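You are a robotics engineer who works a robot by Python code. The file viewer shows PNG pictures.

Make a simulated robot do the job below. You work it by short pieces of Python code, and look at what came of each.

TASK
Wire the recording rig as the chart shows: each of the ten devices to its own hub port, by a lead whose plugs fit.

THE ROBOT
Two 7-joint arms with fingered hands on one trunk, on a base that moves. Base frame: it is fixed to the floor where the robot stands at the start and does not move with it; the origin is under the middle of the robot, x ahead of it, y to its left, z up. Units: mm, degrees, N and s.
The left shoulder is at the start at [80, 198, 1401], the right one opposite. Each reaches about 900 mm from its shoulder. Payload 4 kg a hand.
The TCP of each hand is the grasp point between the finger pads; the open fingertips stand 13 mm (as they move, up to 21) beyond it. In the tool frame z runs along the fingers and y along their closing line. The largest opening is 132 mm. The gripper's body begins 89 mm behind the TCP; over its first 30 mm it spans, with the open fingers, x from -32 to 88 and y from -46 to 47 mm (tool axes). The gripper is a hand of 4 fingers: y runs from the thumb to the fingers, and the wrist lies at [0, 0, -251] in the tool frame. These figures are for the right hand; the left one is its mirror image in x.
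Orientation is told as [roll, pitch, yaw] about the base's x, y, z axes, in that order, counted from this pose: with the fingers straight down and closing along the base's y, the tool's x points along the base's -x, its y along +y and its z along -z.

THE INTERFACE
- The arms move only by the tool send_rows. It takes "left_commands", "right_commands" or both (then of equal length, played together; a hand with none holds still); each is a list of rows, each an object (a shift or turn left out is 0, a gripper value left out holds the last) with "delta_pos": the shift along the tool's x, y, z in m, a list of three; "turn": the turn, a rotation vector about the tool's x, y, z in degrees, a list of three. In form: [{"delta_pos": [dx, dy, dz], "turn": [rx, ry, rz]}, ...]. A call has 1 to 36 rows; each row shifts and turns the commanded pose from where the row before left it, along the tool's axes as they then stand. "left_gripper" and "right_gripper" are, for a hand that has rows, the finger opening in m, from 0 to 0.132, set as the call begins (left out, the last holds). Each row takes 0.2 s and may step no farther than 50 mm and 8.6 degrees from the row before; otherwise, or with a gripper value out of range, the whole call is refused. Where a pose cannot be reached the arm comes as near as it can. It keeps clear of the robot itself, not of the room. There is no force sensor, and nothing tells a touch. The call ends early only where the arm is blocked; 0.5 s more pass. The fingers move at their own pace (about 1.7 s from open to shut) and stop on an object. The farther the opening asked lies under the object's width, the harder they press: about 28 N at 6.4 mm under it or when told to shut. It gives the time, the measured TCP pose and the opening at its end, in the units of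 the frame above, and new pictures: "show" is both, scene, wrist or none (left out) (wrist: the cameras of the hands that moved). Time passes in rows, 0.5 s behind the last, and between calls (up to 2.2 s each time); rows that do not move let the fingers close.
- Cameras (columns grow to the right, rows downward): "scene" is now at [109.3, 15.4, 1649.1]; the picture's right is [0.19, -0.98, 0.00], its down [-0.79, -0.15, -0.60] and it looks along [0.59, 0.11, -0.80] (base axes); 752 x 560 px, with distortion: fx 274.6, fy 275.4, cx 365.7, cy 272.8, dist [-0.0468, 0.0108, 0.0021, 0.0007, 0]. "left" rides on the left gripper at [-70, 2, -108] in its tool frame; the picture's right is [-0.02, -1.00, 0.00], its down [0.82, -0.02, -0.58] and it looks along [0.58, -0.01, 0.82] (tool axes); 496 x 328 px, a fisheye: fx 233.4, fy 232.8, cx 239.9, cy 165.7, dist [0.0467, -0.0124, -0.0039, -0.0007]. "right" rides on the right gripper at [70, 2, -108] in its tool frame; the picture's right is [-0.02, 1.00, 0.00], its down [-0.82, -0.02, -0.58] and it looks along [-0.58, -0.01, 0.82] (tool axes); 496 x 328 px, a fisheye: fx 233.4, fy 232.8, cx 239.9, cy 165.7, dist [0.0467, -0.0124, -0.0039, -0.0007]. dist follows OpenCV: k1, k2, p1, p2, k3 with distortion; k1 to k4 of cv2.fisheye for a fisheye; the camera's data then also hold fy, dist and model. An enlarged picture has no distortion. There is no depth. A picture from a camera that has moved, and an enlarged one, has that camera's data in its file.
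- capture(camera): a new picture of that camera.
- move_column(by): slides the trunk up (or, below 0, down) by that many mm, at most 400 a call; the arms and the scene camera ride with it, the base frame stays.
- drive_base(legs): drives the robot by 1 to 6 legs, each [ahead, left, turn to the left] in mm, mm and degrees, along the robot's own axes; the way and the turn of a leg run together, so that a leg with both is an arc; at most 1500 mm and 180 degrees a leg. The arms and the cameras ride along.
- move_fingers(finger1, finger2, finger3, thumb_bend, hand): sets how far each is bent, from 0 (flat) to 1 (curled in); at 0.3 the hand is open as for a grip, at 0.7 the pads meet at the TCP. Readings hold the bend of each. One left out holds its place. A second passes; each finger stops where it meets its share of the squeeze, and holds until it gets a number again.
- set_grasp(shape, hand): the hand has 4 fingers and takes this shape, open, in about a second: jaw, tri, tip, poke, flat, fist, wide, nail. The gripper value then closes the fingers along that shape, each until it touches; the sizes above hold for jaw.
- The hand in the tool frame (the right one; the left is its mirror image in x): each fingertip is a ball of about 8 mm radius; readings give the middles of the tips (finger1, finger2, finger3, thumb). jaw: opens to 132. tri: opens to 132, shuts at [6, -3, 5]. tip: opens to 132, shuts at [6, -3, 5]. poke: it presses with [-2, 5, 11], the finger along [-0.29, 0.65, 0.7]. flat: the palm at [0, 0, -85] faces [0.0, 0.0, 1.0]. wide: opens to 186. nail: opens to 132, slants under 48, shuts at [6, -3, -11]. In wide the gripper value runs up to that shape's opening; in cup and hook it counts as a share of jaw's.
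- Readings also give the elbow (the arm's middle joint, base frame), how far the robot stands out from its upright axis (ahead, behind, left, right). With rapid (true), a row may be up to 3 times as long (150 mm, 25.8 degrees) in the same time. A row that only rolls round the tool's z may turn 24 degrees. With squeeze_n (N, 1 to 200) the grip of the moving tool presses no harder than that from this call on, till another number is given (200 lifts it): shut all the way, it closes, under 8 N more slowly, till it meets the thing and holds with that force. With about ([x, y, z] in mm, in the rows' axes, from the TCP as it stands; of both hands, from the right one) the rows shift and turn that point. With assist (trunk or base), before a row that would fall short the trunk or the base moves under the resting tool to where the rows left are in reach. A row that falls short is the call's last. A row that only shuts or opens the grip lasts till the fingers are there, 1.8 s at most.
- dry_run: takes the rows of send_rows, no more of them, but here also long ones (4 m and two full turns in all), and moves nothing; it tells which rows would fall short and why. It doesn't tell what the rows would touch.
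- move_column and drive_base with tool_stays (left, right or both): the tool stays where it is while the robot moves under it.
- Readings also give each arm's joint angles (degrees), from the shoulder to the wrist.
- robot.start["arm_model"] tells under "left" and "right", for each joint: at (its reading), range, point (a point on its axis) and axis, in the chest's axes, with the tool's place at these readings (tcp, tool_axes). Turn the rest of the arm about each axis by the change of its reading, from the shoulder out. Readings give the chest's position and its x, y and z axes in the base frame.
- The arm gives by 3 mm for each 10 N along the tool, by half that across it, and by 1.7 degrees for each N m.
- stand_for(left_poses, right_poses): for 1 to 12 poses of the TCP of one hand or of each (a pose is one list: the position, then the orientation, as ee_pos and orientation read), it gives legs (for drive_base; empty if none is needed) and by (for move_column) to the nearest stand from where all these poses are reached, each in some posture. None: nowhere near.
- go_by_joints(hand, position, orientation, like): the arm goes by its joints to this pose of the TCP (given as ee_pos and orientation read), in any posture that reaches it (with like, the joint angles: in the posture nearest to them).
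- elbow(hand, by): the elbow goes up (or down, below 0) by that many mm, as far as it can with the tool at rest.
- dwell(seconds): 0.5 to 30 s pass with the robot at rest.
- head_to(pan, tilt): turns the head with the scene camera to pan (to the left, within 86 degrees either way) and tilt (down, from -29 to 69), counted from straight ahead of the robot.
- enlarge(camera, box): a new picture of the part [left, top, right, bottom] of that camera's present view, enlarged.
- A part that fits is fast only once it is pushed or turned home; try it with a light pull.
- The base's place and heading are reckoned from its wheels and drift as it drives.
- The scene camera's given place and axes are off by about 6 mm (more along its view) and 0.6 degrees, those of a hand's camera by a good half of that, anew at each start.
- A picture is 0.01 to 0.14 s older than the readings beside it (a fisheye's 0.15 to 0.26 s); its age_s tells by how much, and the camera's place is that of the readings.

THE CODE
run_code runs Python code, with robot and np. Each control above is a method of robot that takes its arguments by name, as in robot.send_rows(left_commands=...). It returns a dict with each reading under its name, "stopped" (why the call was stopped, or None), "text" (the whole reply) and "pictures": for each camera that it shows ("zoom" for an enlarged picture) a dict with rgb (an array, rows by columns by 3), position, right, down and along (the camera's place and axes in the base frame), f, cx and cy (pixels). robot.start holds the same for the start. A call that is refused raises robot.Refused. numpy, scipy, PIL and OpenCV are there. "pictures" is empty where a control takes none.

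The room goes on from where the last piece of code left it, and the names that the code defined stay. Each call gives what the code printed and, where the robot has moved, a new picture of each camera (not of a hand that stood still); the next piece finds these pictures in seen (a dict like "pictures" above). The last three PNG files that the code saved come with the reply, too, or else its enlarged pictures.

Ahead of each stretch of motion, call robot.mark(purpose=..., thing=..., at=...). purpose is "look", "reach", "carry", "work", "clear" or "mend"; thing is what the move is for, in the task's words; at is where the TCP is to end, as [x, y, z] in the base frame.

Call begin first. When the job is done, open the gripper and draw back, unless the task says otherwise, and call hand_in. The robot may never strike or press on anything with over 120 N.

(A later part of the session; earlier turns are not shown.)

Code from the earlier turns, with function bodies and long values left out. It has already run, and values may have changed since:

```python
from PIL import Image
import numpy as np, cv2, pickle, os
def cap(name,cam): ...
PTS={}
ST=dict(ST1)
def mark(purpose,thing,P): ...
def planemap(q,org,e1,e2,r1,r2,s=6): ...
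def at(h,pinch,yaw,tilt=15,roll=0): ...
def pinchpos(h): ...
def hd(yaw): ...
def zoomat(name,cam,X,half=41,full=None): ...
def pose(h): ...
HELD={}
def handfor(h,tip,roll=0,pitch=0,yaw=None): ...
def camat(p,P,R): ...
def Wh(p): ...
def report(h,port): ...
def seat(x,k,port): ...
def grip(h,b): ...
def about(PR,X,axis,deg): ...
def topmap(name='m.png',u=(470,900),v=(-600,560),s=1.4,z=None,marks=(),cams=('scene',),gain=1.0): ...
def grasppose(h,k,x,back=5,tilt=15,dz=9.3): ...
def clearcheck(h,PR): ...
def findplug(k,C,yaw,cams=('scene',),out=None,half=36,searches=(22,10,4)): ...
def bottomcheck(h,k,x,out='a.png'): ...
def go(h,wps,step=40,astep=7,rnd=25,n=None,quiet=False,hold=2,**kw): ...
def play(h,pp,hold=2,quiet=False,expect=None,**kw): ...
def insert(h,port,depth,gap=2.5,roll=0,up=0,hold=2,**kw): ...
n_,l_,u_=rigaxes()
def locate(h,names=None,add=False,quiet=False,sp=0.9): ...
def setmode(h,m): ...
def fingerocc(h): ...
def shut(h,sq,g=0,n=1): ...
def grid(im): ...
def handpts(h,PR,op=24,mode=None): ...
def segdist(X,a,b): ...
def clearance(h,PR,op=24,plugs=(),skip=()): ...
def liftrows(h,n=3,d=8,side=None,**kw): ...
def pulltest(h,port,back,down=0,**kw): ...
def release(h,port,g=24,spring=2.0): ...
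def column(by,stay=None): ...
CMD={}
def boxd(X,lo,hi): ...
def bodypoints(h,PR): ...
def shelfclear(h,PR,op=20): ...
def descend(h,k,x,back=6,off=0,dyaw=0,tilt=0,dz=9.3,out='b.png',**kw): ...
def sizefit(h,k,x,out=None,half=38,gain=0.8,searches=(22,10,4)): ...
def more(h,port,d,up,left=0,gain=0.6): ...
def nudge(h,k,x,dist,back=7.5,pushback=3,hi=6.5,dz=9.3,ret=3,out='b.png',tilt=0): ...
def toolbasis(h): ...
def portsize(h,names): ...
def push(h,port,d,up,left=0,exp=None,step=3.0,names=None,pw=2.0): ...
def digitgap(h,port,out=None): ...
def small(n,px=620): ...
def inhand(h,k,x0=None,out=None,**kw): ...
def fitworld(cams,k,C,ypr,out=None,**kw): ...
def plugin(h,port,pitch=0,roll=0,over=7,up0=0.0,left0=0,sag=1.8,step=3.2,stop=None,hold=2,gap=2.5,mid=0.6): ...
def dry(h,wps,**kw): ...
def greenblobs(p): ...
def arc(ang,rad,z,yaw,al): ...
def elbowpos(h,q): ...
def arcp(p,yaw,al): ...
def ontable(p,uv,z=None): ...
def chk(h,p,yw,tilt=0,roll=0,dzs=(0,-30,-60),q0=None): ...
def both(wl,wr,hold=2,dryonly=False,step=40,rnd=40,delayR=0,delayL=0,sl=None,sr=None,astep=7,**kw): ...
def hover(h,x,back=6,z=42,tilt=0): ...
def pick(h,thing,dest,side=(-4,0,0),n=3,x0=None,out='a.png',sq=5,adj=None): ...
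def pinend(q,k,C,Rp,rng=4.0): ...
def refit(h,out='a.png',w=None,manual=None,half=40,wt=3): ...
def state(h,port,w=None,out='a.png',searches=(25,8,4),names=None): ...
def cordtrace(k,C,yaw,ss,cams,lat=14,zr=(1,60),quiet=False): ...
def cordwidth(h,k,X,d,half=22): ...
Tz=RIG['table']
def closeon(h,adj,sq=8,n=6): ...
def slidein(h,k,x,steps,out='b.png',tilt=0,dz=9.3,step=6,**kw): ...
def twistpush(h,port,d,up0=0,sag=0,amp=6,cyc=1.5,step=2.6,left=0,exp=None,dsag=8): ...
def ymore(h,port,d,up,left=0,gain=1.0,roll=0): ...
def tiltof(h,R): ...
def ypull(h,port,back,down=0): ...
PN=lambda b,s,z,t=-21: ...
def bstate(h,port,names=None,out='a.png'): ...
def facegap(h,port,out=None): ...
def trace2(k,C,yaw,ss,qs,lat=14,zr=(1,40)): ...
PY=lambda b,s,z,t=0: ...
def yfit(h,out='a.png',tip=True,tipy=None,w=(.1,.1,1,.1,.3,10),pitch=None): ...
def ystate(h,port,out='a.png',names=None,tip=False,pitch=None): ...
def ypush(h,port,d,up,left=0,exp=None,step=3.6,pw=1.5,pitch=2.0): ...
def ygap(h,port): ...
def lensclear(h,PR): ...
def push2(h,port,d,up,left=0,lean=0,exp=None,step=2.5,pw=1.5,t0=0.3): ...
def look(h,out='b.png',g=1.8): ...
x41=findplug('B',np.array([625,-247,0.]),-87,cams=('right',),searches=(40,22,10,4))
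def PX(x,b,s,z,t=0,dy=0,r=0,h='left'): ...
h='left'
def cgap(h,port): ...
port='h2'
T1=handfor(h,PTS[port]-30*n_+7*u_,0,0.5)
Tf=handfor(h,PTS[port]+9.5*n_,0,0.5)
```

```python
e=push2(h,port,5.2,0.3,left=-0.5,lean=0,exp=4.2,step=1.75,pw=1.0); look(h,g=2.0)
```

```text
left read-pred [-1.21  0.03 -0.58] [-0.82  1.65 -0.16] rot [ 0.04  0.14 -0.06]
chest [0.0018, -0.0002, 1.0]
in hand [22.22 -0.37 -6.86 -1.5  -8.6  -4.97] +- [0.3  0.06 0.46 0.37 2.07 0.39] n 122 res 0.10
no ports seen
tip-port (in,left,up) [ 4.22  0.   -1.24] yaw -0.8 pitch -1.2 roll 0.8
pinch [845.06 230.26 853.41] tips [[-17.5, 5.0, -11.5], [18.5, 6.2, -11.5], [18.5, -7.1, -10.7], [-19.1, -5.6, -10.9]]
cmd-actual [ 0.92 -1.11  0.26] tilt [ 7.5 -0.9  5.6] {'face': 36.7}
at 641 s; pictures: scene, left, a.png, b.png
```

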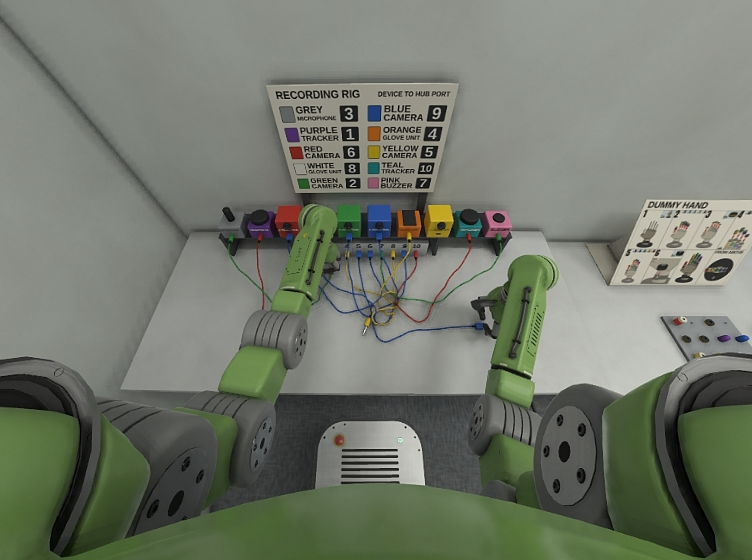

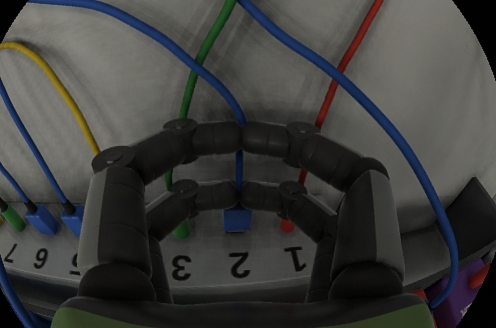

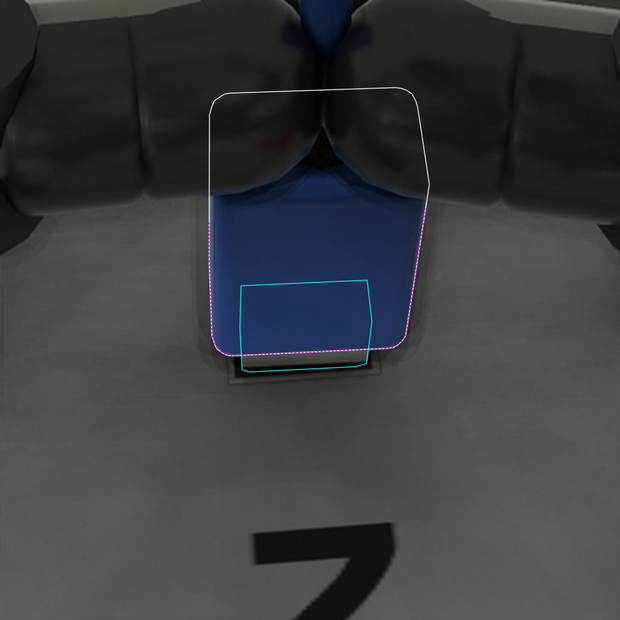

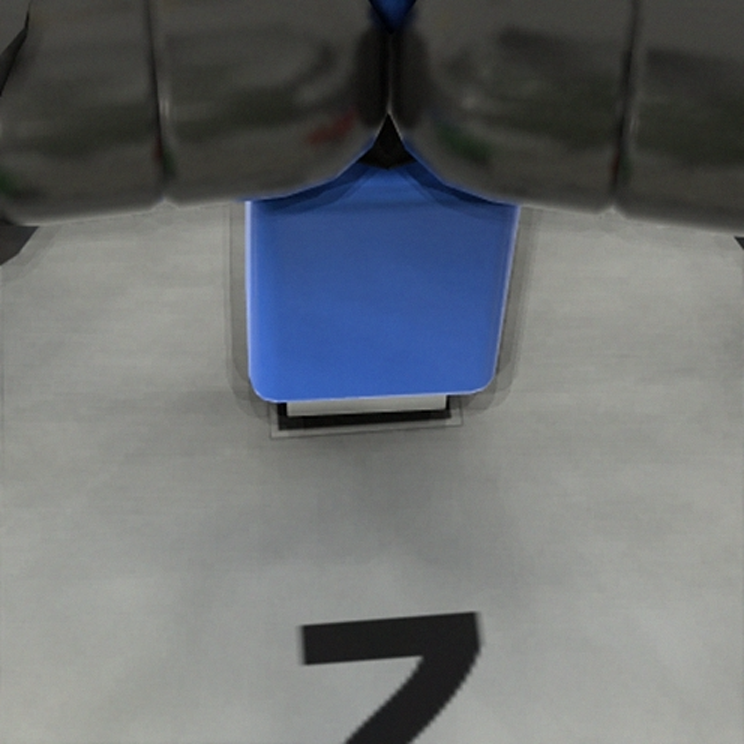

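```python
def hubfix(h,ports=None,out=None,apply=True):
    "hand position from the lower edges of the digits and their spacing; reference taken from REFD"
    P,R=pose(h); full=camat(cap('_f'+h,h),P,R); o={}
    for pt in ports:
        p=zoomat('_dg',h,PTS[pt]+27*u_,30,full)
        if p is None: continue
        q=camat(p,P,R); im=planemap(q,PTS[pt],-l_,u_,(-13,13),(14,42),12).astype(float).mean(2); bg=np.percentile(im,75); m=np.clip((0.8*bg-im)/(0.45*bg),0,1)
        ys,xs=np.mgrid[:im.shape[0],:im.shape[1]]; rows=np.where((m>0.5).sum(1)>6)[0]; cols=np.where((m>0.5).sum(0)>6)[0]
        o[pt]=np.array([cols[0]/12-13,cols[-1]/12-13,rows[0]/12+14,rows[-1]/12+14]); print(pt,np.round(o[pt],2))
    return o
o=hubfix(h,['h1','h2','h3','h6','h7'])
P,R=pose(h); q=camat(zoomat('_dg',h,PTS[port]+10*u_,34,camat(cap('_f'+h,h),P,R)),P,R); im=planemap(q,PTS[port],-l_,u_,(-14,14),(-8,26),22); im=np.ascontiguousarray(np.clip(im[::-1]*2.0,0,255).astype(np.uint8))
for z in range(-5,26,5): cv2.line(im,(0,int((26-z)*22)),(20,int((26-z)*22)),(255,0,255),1); cv2.putText(im,str(z),(22,int((26-z)*22)+4),0,0.5,(255,0,255),1)
Image.fromarray(im).save('b.png')
print(ST['left_ee_pos'] if 'left_ee_pos' in ST else list(ST.keys()))
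```

```text
h1 [-13.     7.17  18.08  41.92]
h2 [-6.17  6.08 18.25 35.92]
h3 [-7.08 12.92 18.25 41.92]
h6 [-8.92  3.25 18.17 35.75]
h7 [-9.58 12.92 17.83 41.92]
[768.6, 385.0, 839.5]
at 641 s; pictures: b.png
```

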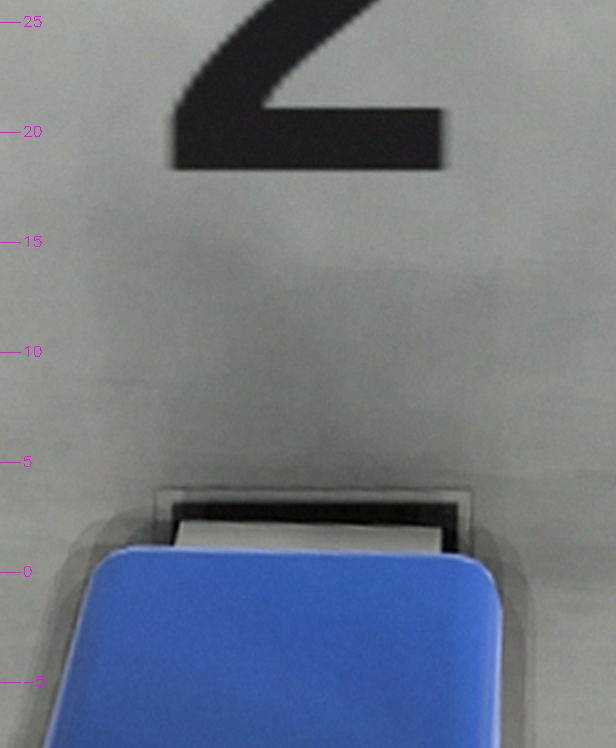

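```python
e=push2(h,port,12.0,1.6,left=0.2,lean=0,exp=6.0,step=2.2,pw=1.6); look(h,g=2.0); digitgap(h,port)
```

```text
left read-pred [ 2.1  -0.46 -0.72] [ 1.31  1.63 -0.9 ] rot [-0.08  0.06 -0.03]
chest [0.0003, -0.0003, 1.0]
in hand [21.32 -0.49 -6.97 -2.04 -7.47 -6.81] +- [0.32 0.05 0.42 0.33 1.76 0.36] n 119 res 0.12
no ports seen
tip-port (in,left,up) [10.11  0.09 -0.67] yaw -1.5 pitch -0.2 roll -1.0
pinch [851.84 230.65 853.83] tips [[-17.5, 5.0, -11.5], [18.5, 6.2, -11.5], [18.5, -7.1, -10.7], [-19.1, -5.6, -10.9]]
cmd-actual [ 6.15 -1.45  1.43] tilt [ 7.4 -0.9  5.5] {'face': 29.9}
edge 4.85 print 17.70 gap 12.85
at 643 s; pictures: scene, left, a.png, b.png
```

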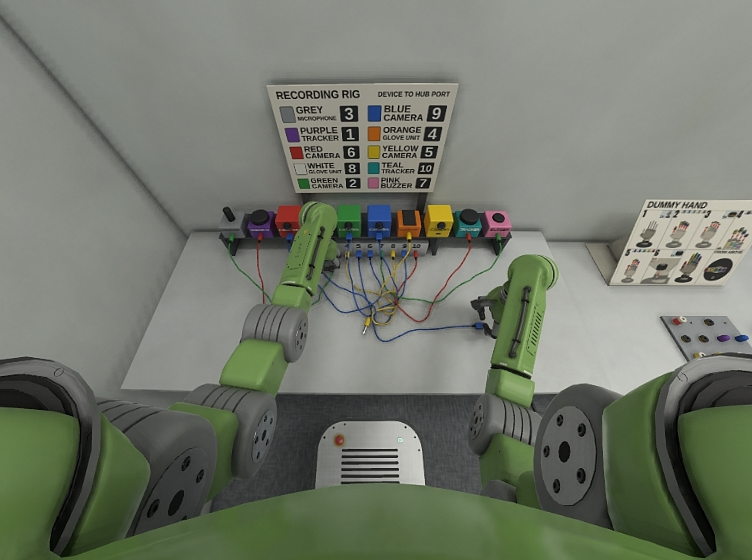

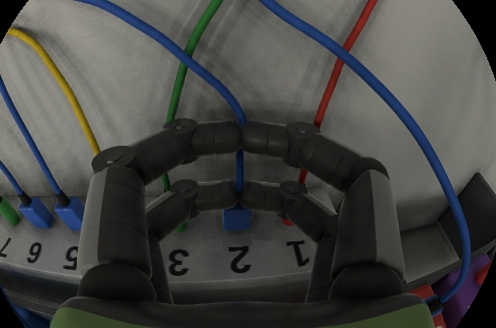

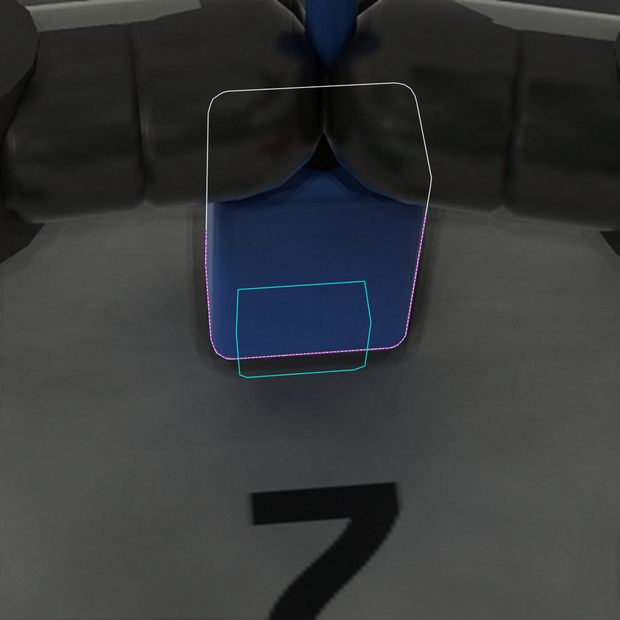

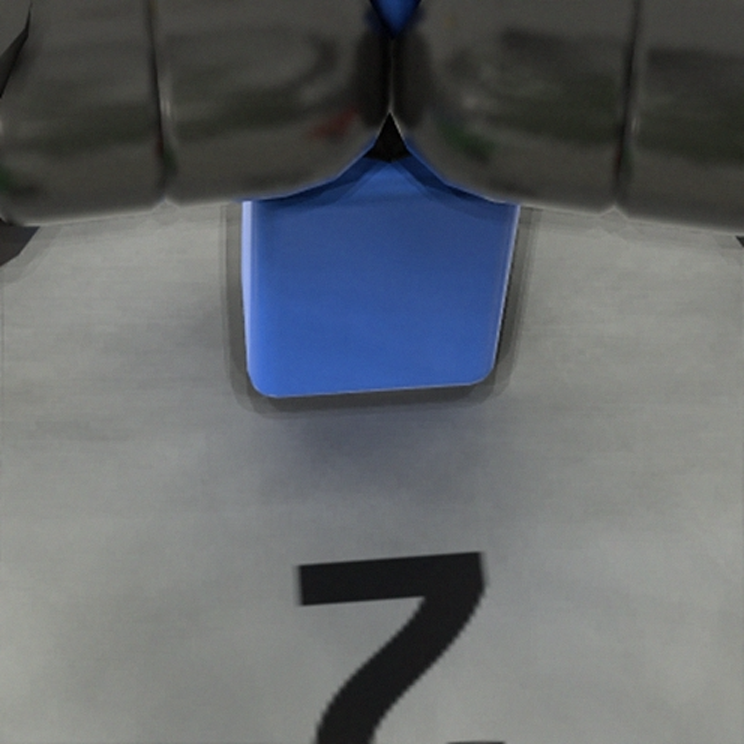

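```python
digitgap(h,'h5'); digitgap(h,'h6')
P,R=pose(h); mark('work','plug in hub port 2: light pull',P-2*n_); d=-10.6*n_-1.5*u_+0.3*l_
r=play(h,[(P,R),(P+d/2,R),(P+d,R)],hold=2,expect=(P-1.0*n_,R),quiet=True); CMD[h]=(CMD[h][0]+d,CMD[h][1])
e=state(h,port); print('cmd-actual',CMD[h][0]-pose(h)[0]); digitgap(h,port); look(h,g=2.0)
topmap('m.png',u=(560,860),v=(-300,260),s=2.4)
```

```text
edge 4.50 print 17.65 gap 13.15
edge 4.60 print 17.65 gap 13.05
  left read-pred [ 0.14 -1.02  1.45] [ 0.5 -0.1  0.6] rot [-0.14 -0.28  0.12]
in hand [22.51 -0.25 -7.81 -1.19 -9.17 -7.  ] +- [0.34 0.06 0.51 0.37 2.13 0.41] n 119 res 0.16
no ports seen
tip-port (in,left,up) [10.5   0.71 -1.2 ] yaw -0.4 pitch -1.5 roll -1.5
pinch [850.92 230.48 854.37] tips [[-17.5, 5.0, -11.5], [18.5, 6.2, -11.5], [18.5, -7.1, -10.7], [-19.1, -5.6, -10.9]]
cmd-actual [-3.58 -0.78 -0.53]
edge 4.85 print 17.55 gap 12.70
at 644 s; pictures: scene, a.png, b.png, m.png
```

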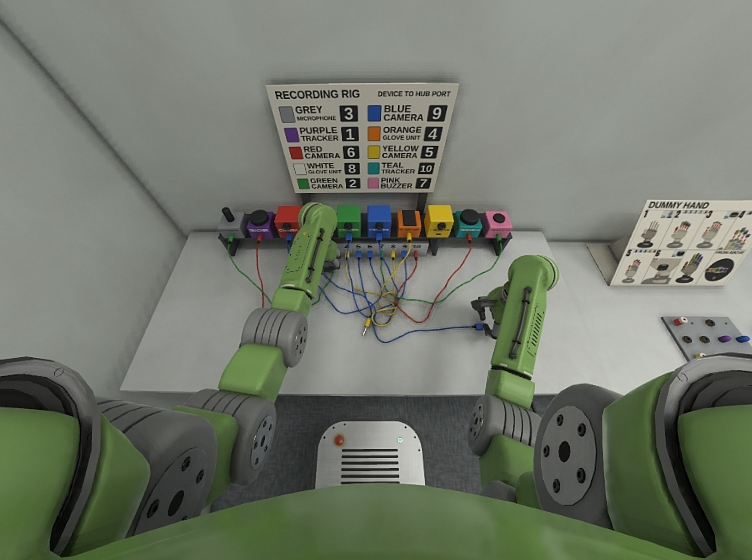

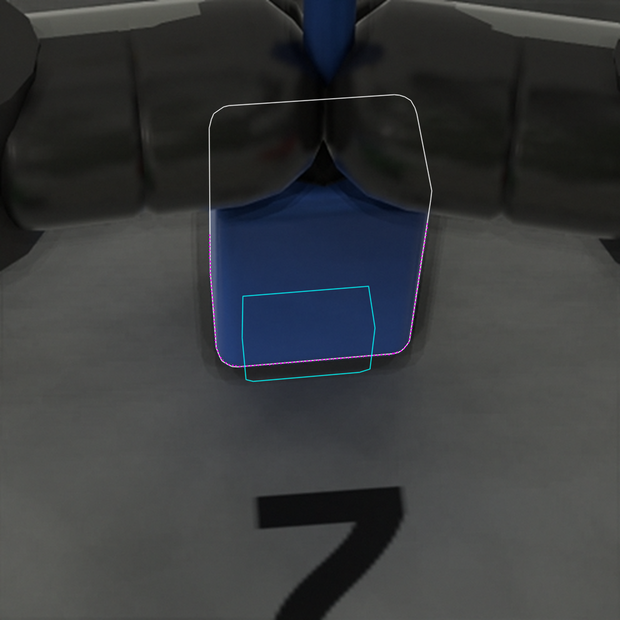

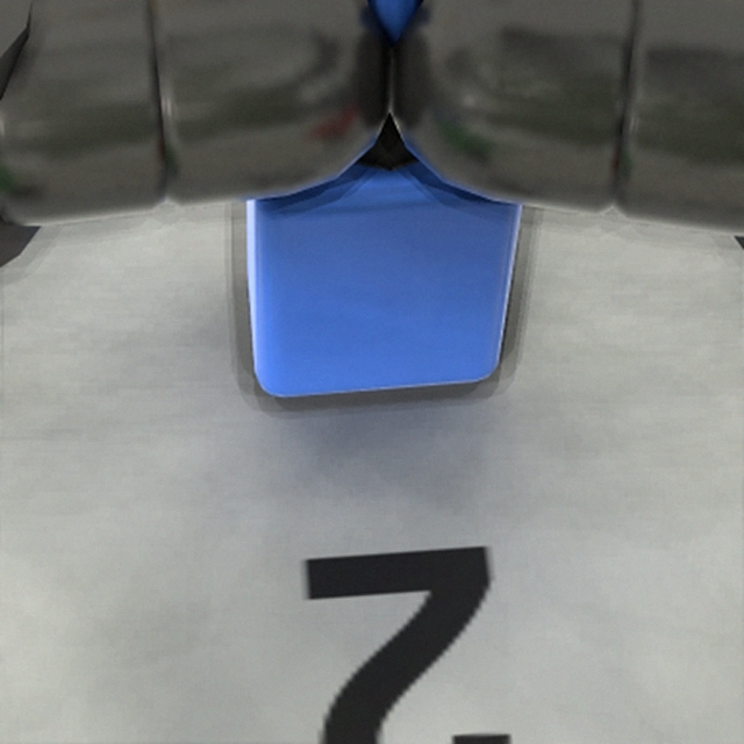

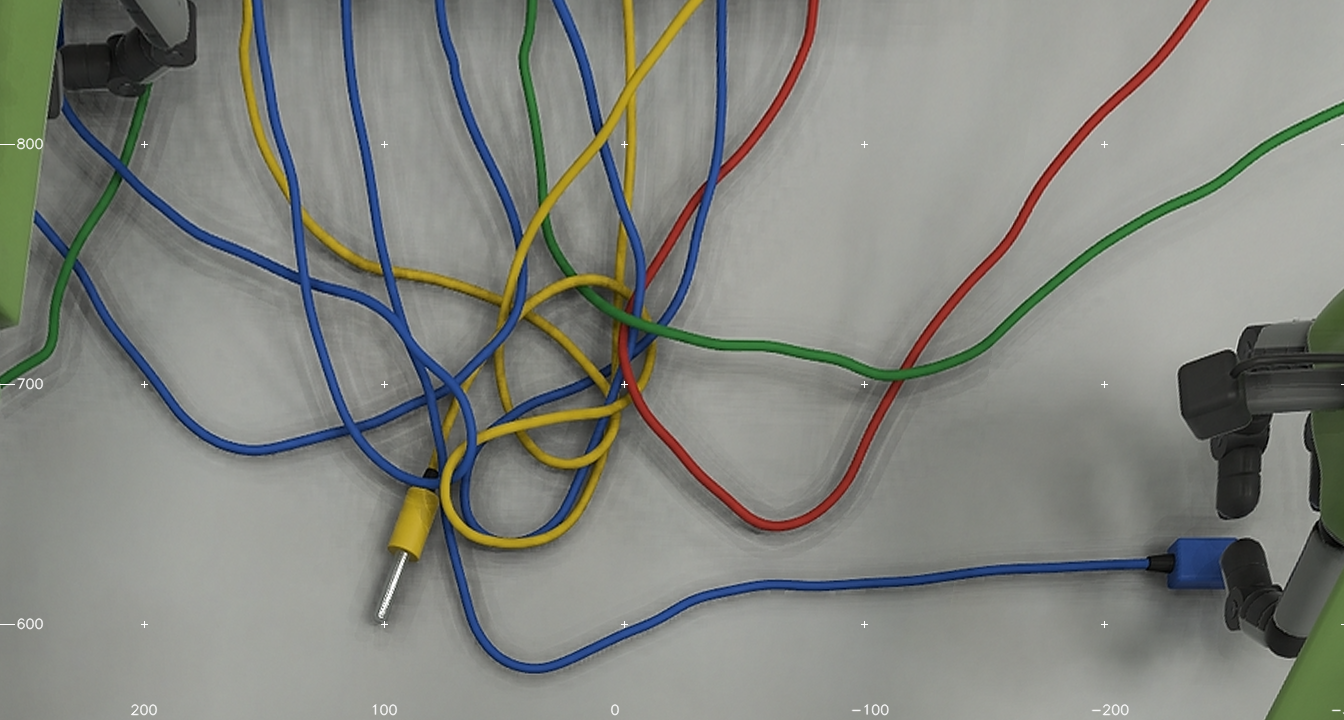

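```python
x41=findplug('B',x41[:3],x41[3],cams=('right',),searches=(22,10,4)); x41=sizefit('right','B',x41,searches=(6,4))
p0=release('left','h2',g=9,spring=2.0)
wl=[at('left',p0+[-12,1,14],0,7,4),at('left',[770,245,915],14,2)]
mark('reach','blue plug for the yellow camera',PX(x41,7,0,9.2,h='right')[0])
wr=[PX(x41,8,0,34,h='right'),PX(x41,7,0,21,h='right')]
r=both(wl,wr,sl=22,sr=10,rnd=10,gl=21,gr=27)
h='right'
x41=findplug('B',x41[:3],x41[3],cams=(h,),searches=(22,10,4),out='a.png'); x41=sizefit(h,'B',x41,searches=(6,4))
d=pinchpos(h)-np.r_[x41[:2],Tz]; print('back,left,z',-d@hd(x41[3]),d@hd(x41[3]+90),d[2])
```

```text
plug [ 623.41 -238.88  826.01  -90.23   -0.     -0.  ] n [216] res 0.54
plug [ 623.37 -238.64  826.73  -90.1     0.     -0.  ] n [201] res 0.16
height corr -0.58
plug [ 623.37 -238.69  826.01  -90.1     0.     -0.  ] n [200] res 0.18
t 645.2 w 10.5 [[-17.5, 15.0, -11.2], [17.8, 11.5, -10.7], [18.3, -13.0, -11.3], [-18.5, -12.6, -10.7]]
rows 7 8
  left read-pred [-2.26  1.27 -0.38] [-1.97  2.35 -1.32] rot [-0.17  0.03 -0.29]
  right read-pred [ 2.09 -1.61  2.39] [ 0.84 -0.08  1.77] rot [0.14 0.04 0.24]
t 647.3 stopped None
left pinch [768.77 246.03 914.47] tilt 1.9 q [-5.3, -6.8, 66.7, 44.1, 44.9, -127.5, -25.6] tips [[17.5, 18.7, -10.9], [18.5, -17.9, -10.9]] bend [0.69, 0.69, 0.7, 0.54]
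right pinch [ 624.25 -232.17  842.37] tilt 0.1 q [17.0, -28.5, 60.2, 68.7, 43.9, -124.9, 26.6] tips [[-18.2, 21.8, -11.0], [-17.9, -20.7, -10.5]] bend [0.67, 0.67, 0.67, 0.51]
plug [ 624.42 -240.23  826.01  -90.24    0.     -0.  ] n [273] res 0.20
plug [ 624.42 -240.15  826.09  -90.24    0.     -0.  ] n [257] res 0.20
height corr -0.06
plug [ 624.42 -240.17  826.01  -90.24    0.     -0.  ] n [257] res 0.19
back,left,z 7.995350039986723 -0.20465416852254095 21.990123000047333
at 647 s; pictures: scene, right, left, a.png
```

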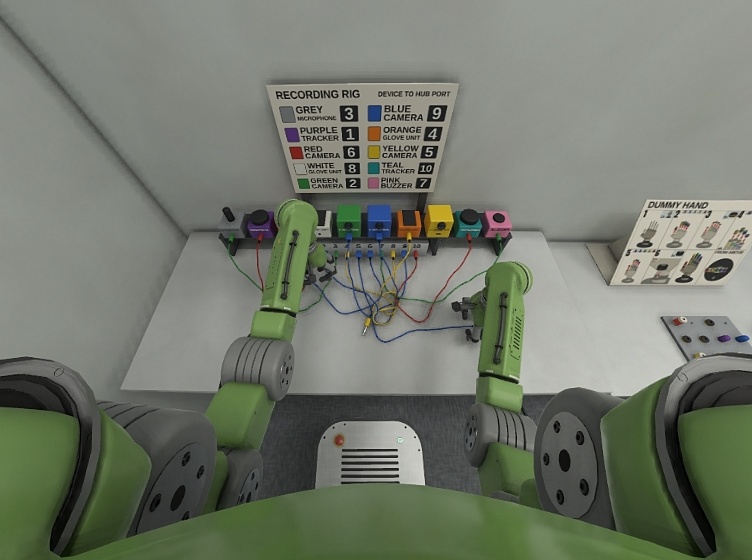

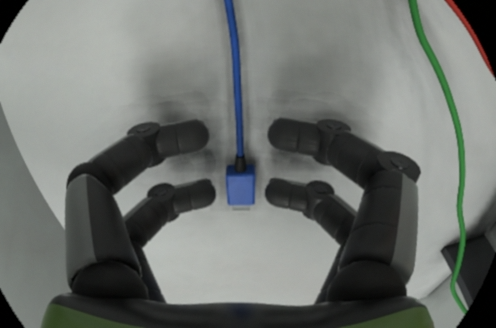

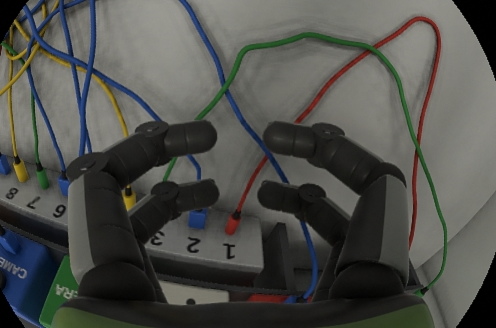

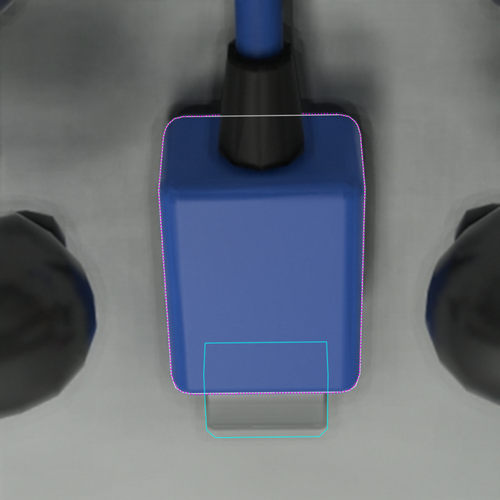

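```python
r=go(h,[PX(x41,6.8,0,9.1,h='right')],step=7,hold=2)
x=bottomcheck(h,'B',x41,out='b.png'); port='yellow'
f=hd(x41[3]); lf=hd(x41[3]+90)
if abs(x[1])<2.5 and 4<x[0]<9.5 and -4.6<x[2]<-2:
    dest=at(h,PTS[port]-19*n_+[0,0,3],0,0)[0]
    x=pick(h,'blue plug for the yellow camera',dest,side=(6,2,0),adj=np.clip(x[0]-6.8,-1.5,1.5)*f+(x[1]+0.5)*0.8*lf+np.array([0,0,np.clip(x[2]+3.2,-1.2,0.3)]))
    T1=handfor(h,PTS[port]-30*n_+3*u_,0,1.9); print(tiltof(h,T1[1]))
    w=[at(h,[680,-205,910],-58,0),at(h,[765,-150,948],-16,0),T1]
    pp=dry(h,w,step=30,astep=7.5,rnd=35)
```

```text
right read-pred [-0.19 -0.22  1.09] [-2.51  1.92  0.48] rot [ 0.09  0.06 -0.11]
t 648.6 stopped None
right pinch [ 623.78 -232.98  829.75] tilt 0.1 q [17.2, -27.7, 58.2, 68.2, 42.3, -122.3, 25.3] tips [[-18.2, 21.8, -11.0], [-17.9, -20.7, -10.5]] bend [0.67, 0.67, 0.67, 0.51]
expected [ 7.18  0.68 -3.73]
in hand [ 7.17  1.16 -4.01  0.13  0.78 -0.  ] +- [0.08 0.01 0.08 0.07 0.21 0.09] n 256 res 0.18
w 3.8 [[18.2, 6.1, -9.3], [-18.7, 15.7, -11.0], [-18.4, -16.1, -10.9], [19.4, -8.2, -8.3]]
  right read-pred [1.85 0.73 0.83] [ 0.44  0.84 -0.96] rot [-0.01  0.05  0.04]
t 651.8 w 2.6 [[18.5, 6.2, -10.6], [-17.9, 13.7, -12.1], [-17.7, -14.8, -10.9], [18.3, -8.4, -10.4]]
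in hand [ 6.89 -0.34 -2.23  0.85  4.55 -0.13] +- [0.14 0.01 0.15 0.18 0.34 0.32] n 165 res 0.17
(np.float64(-2.6495326268066486), np.float64(-1.5449890266233584), np.float64(0.08671451732116221))
14 rows
every row is in reach
right fingertips at the last pose, as now bent (base frame): [[796.0, 27.0, 945.0], [830.0, 40.0, 945.0], [835.0, 12.0, 944.0], [797.0, 13.0, 945.0]]
at 653 s; pictures: scene, right, b.png, a.png
```

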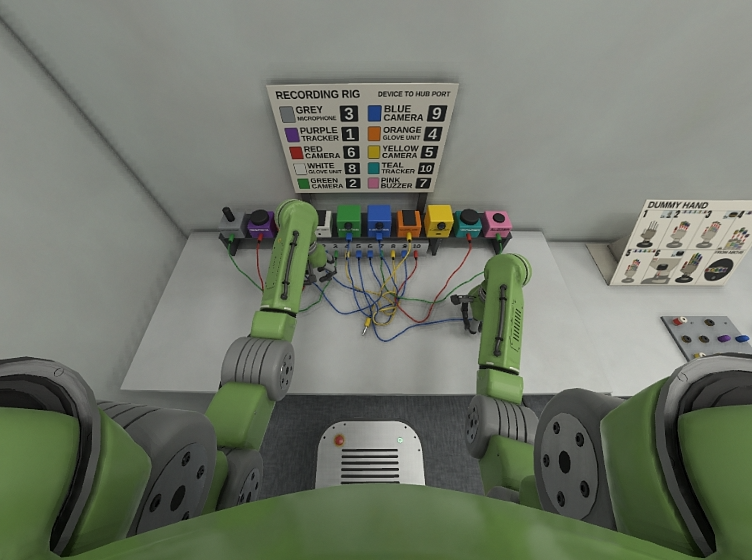

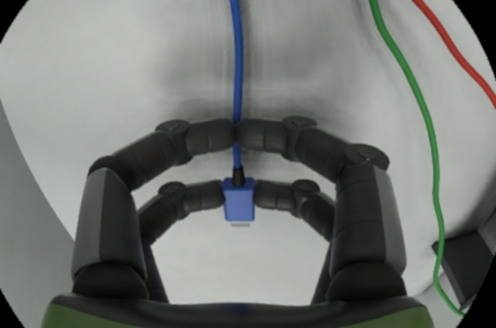

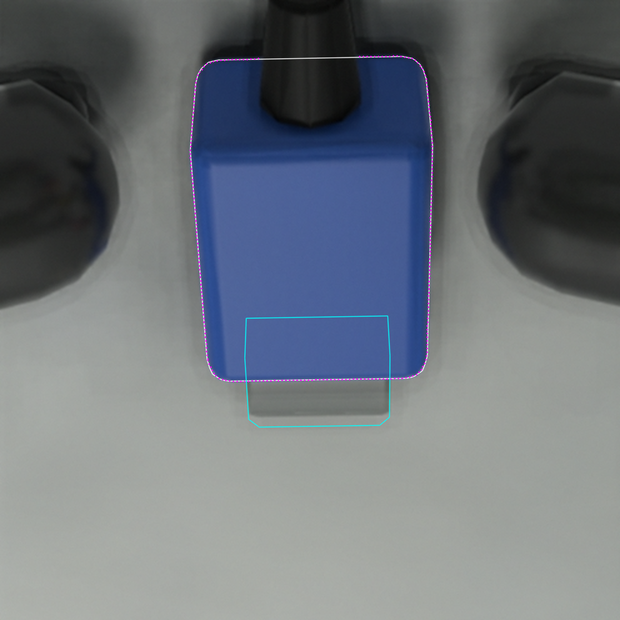

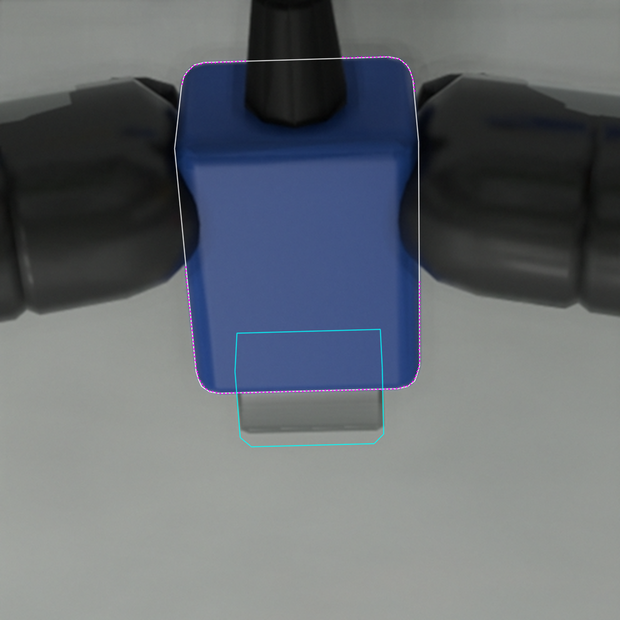

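```python
r=go(h,w,step=30,astep=7.5,rnd=35)
e=state(h,port)
topmap('m.png',u=(560,860),v=(-200,260),s=2.6)
```

```text
right read-pred [ 0.67 -1.48  1.55] [-1.52 -1.08  0.81] rot [-0.15 -0.1  -0.31]
t 656.0 stopped None
right pinch [ 822.06 -133.17  943.96] tilt 2.5 q [2.1, 17.8, 44.8, 45.1, 55.6, -142.3, -34.7] tips [[-18.3, 12.4, -11.8], [-17.7, -14.8, -10.9]] bend [0.75, 0.73, 0.72, 0.61]
in hand [ 6.7  -0.6  -1.77  0.35  4.47  2.67] +- [0.15 0.02 0.17 0.19 0.36 0.36] n 160 res 0.25
locate ['yellow'] corr [-0.38  0.59 -0.57 -0.    0.01  0.01] +- [0.76 0.15 0.57] max res 0.1
tip-port (in,left,up) [-30.9   -1.1    3.87] yaw -0.8 pitch 1.9 roll 2.6
pinch [ 821.68 -132.59  943.39] tips [[18.5, 6.2, -10.6], [-18.3, 12.4, -11.8], [-17.7, -14.8, -10.9], [18.3, -8.4, -10.4]]
at 656 s; pictures: scene, right, a.png, m.png
```

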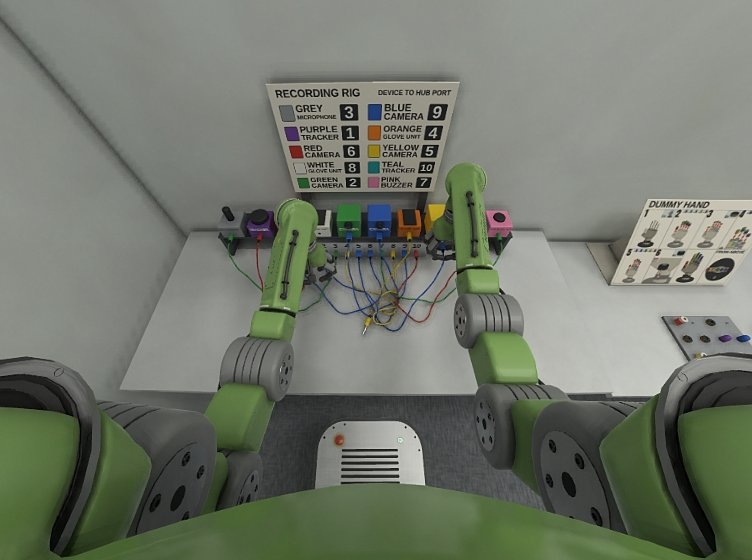

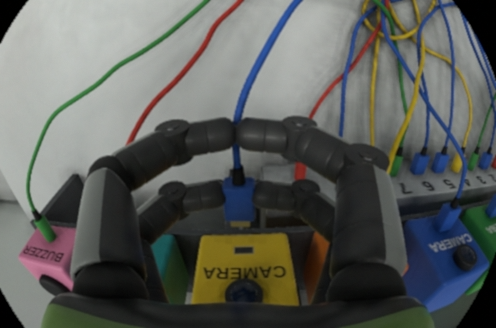

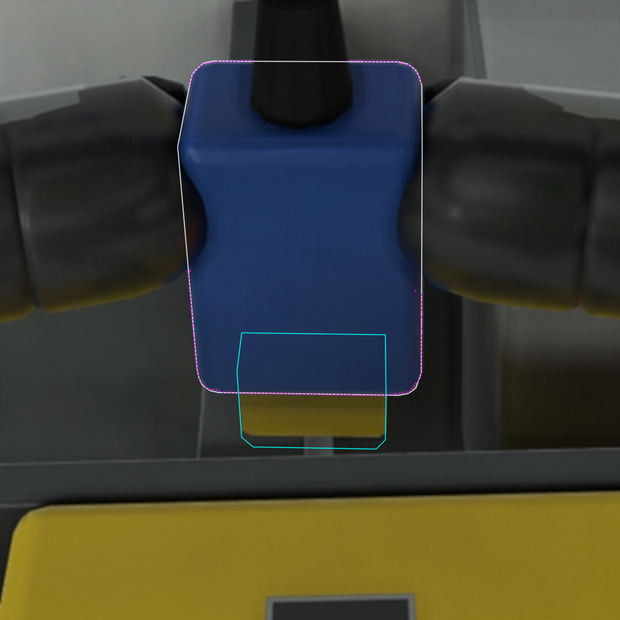

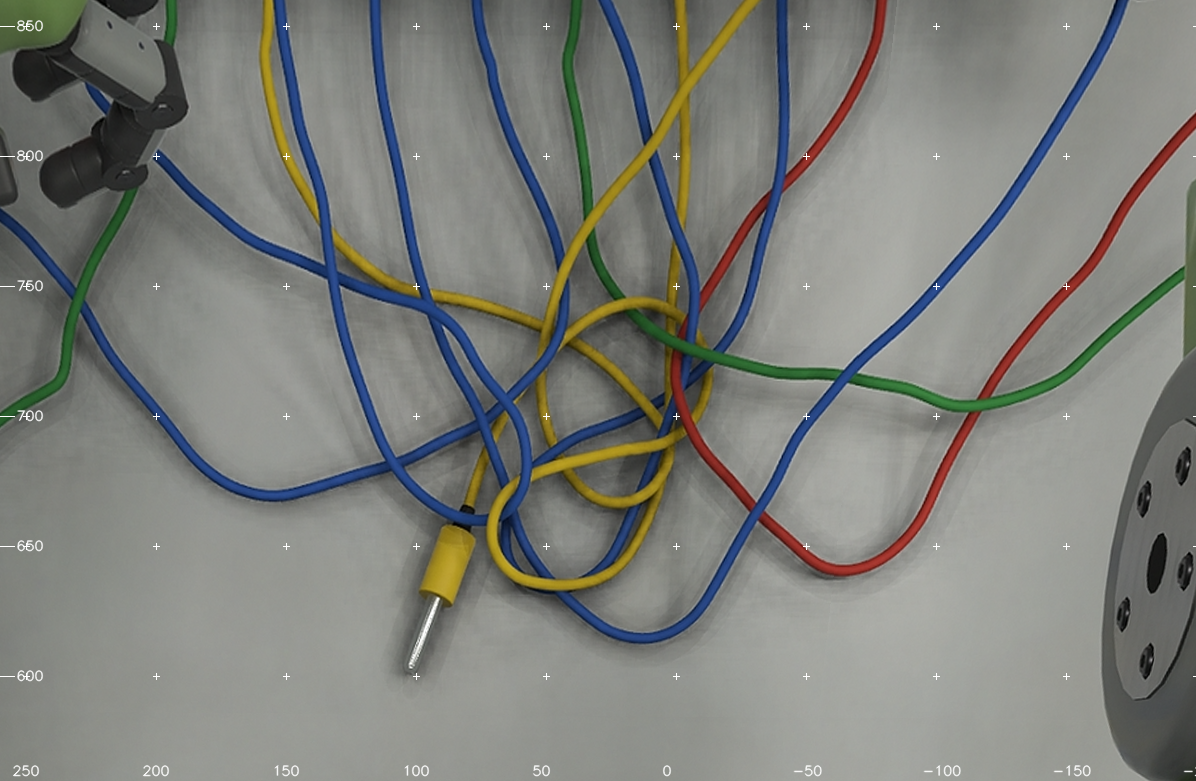

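```python
r=go(h,[handfor(h,PTS[port]-10*n_+0.3*u_,0,1.9)],step=9,astep=2)
e=state(h,port); look(h,g=1.3); print(np.round(tiltof(h,pose(h)[1]),1))
```

```text
right read-pred [-0.43 -0.84  0.78] [0.08 0.17 1.  ] rot [ 0.03 -0.17 -0.05]
t 657.5 stopped None
right pinch [ 842.47 -132.21  940.24] tilt 3.6 q [0.8, 24.7, 38.0, 42.7, 49.5, -137.8, -38.1] tips [[-18.3, 12.4, -11.8], [-17.7, -14.8, -10.9]] bend [0.75, 0.73, 0.72, 0.61]
in hand [ 7.66 -0.72 -2.88  0.43  6.74  2.76] +- [0.41 0.06 0.45 0.35 0.95 0.49] n 158 res 0.26
locate ['yellow'] corr [ 0.35  0.23  0.4  -0.   -0.    0.  ] +- [0.72 0.13 0.6 ] max res 0.1
tip-port (in,left,up) [-8.89 -0.07  0.97] yaw 0.1 pitch 4.3 roll 0.1
pinch [ 842.82 -131.98  940.64] tips [[18.5, 6.2, -10.6], [-18.3, 12.4, -11.8], [-17.7, -14.8, -10.9], [18.3, -8.4, -10.4]]
[-2.4 -1.3 -2.6]
at 658 s; pictures: scene, right, a.png, b.png
```

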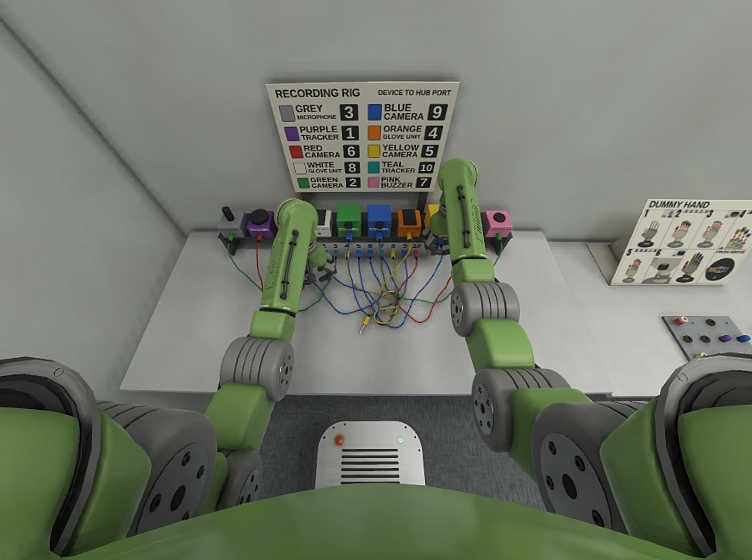

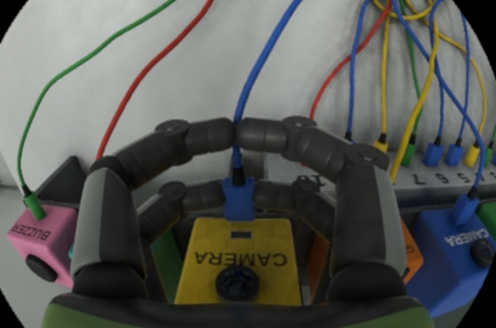

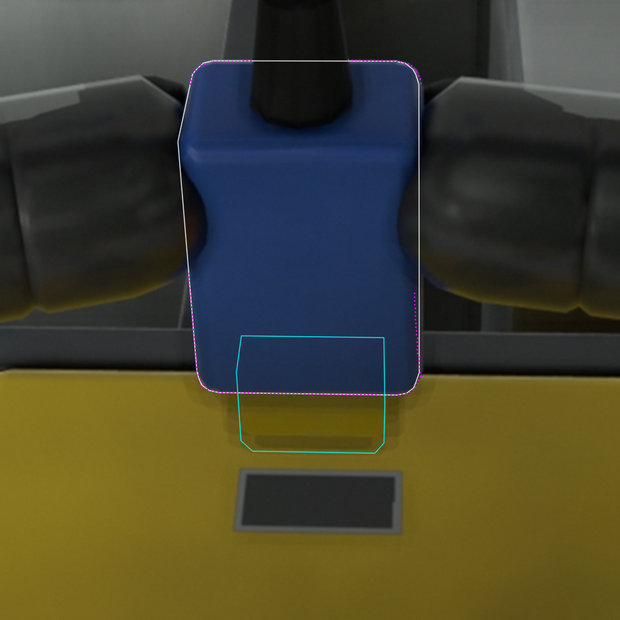

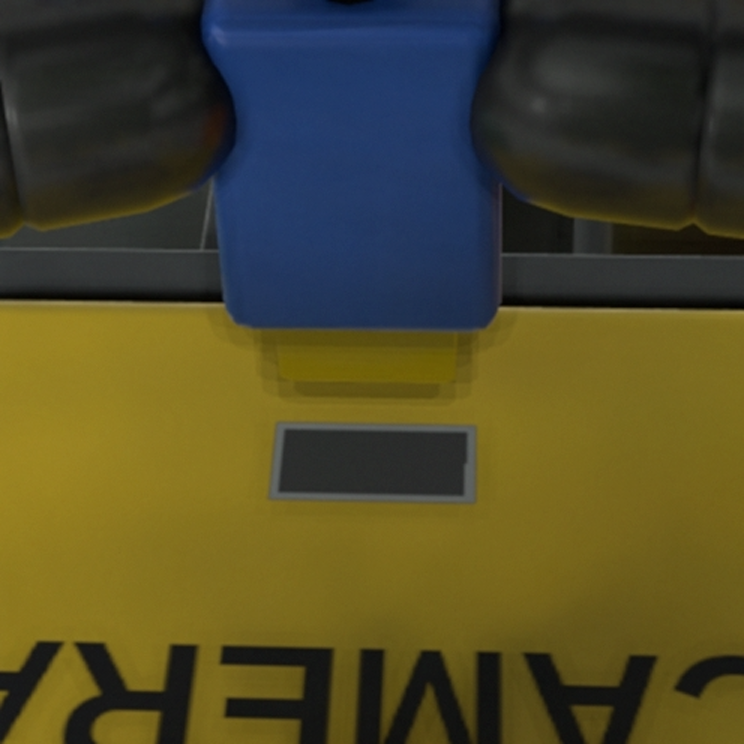

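```python
HELD[h]=('B',np.array([6.8,-0.6,-1.9,0.38,4.5,2.68])); e=report(h,port)
r=plugin(h,port,pitch=1.9,over=7.5,sag=2.1,up0=0.2,left0=0.05)
e=bstate(h,port); print('cmd-actual',CMD[h][0]-pose(h)[0]); cgap(h,port); look(h,g=1.3)
```

```text
tip-port (in,left,up) [-9.67  0.04  1.11] yaw -0.0 pitch 2.1 roll 0.0
  right read-pred [ 0.75 -0.77 -0.73] [ 0.21 -1.3  -1.33] rot [-0.13  0.06  0.06]
t 660.0 stopped None
right pinch [ 863.71 -132.65  940.92] tilt 3.9 q [0.8, 33.5, 30.5, 38.1, 45.6, -132.2, -41.9] tips [[-18.3, 12.4, -11.8], [-17.7, -14.8, -10.9]] bend [0.75, 0.73, 0.72, 0.61]
chest [-0.0001, 0.0001, 1.0]
in hand [ 5.6  -0.43 -1.83  0.22  3.49  1.49] +- [0.16 0.02 0.17 0.19 0.41 0.34] n 160 res 0.25
no ports seen
tip-port (in,left,up) [10.04 -0.24  0.98] yaw -0.2 pitch 0.8 roll -1.3
pinch [ 863.71 -132.65  940.92] tips [[18.5, 6.2, -10.6], [-18.3, 12.4, -11.8], [-17.7, -14.8, -10.9], [18.3, -8.4, -10.4]]
cmd-actual [5.79 0.39 1.96]
edge 5.95 print 16.30 gap 10.35
at 660 s; pictures: scene, right, a.png, b.png
```

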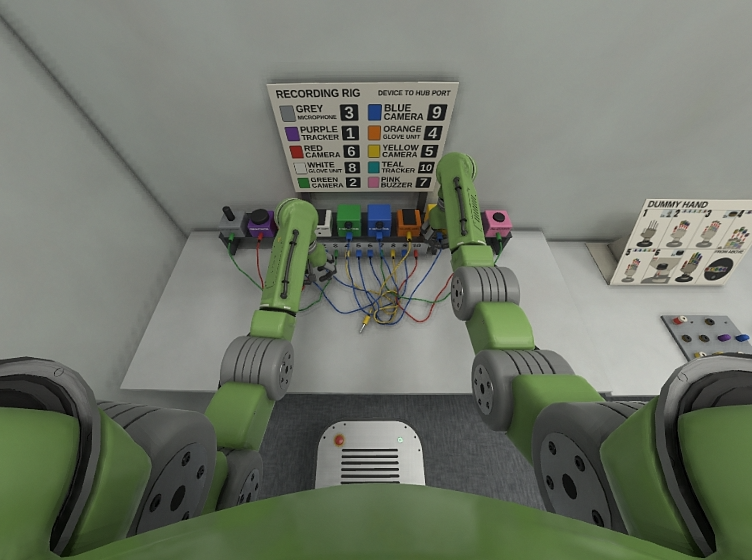

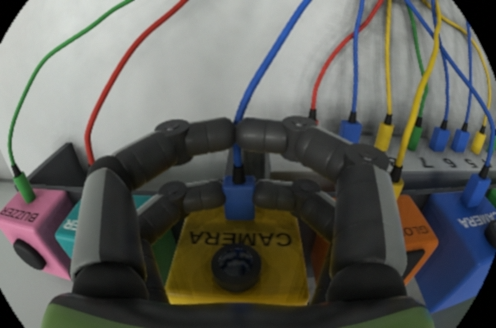

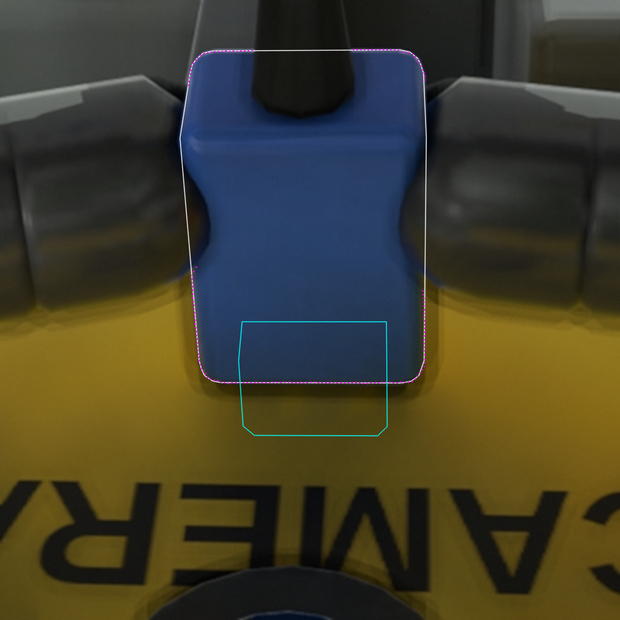

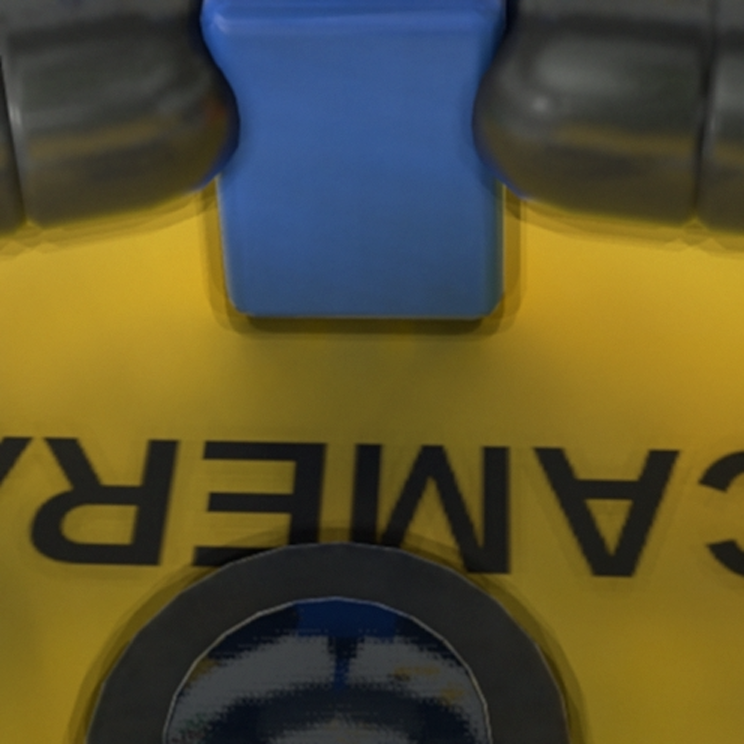

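```python
P,R=pose(h); mark('work','plug in yellow camera: light pull',P-2*n_); d=-9.2*n_-1.3*u_-0.2*l_
r=play(h,[(P,R),(P+d/2,R),(P+d,R)],hold=2,expect=(P-0.5*n_,R),quiet=True); CMD[h]=(CMD[h][0]+d,CMD[h][1])
e=bstate(h,port); print('cmd-actual',CMD[h][0]-pose(h)[0]); cgap(h,port); look(h,g=1.3)
topmap('m.png',u=(560,800),v=(-80,220),s=3.8)
```

```text
right read-pred [-0.16 -0.7   0.93] [-0.67  0.7  -0.09] rot [ 0.06 -0.18 -0.07]
in hand [ 6.45 -0.52 -2.1   0.25  2.74  1.53] +- [0.16 0.02 0.17 0.19 0.37 0.31] n 159 res 0.21
no ports seen
tip-port (in,left,up) [10.17 -0.43  0.72] yaw -0.2 pitch 0.3 roll -1.2
pinch [ 862.99 -132.68  941.17] tips [[18.5, 6.2, -10.6], [-18.3, 12.4, -11.8], [-17.7, -14.8, -10.9], [18.3, -8.4, -10.4]]
cmd-actual [-2.73  0.29  0.47]
edge 6.00 print 16.40 gap 10.40
at 661 s; pictures: scene, a.png, b.png, m.png
```

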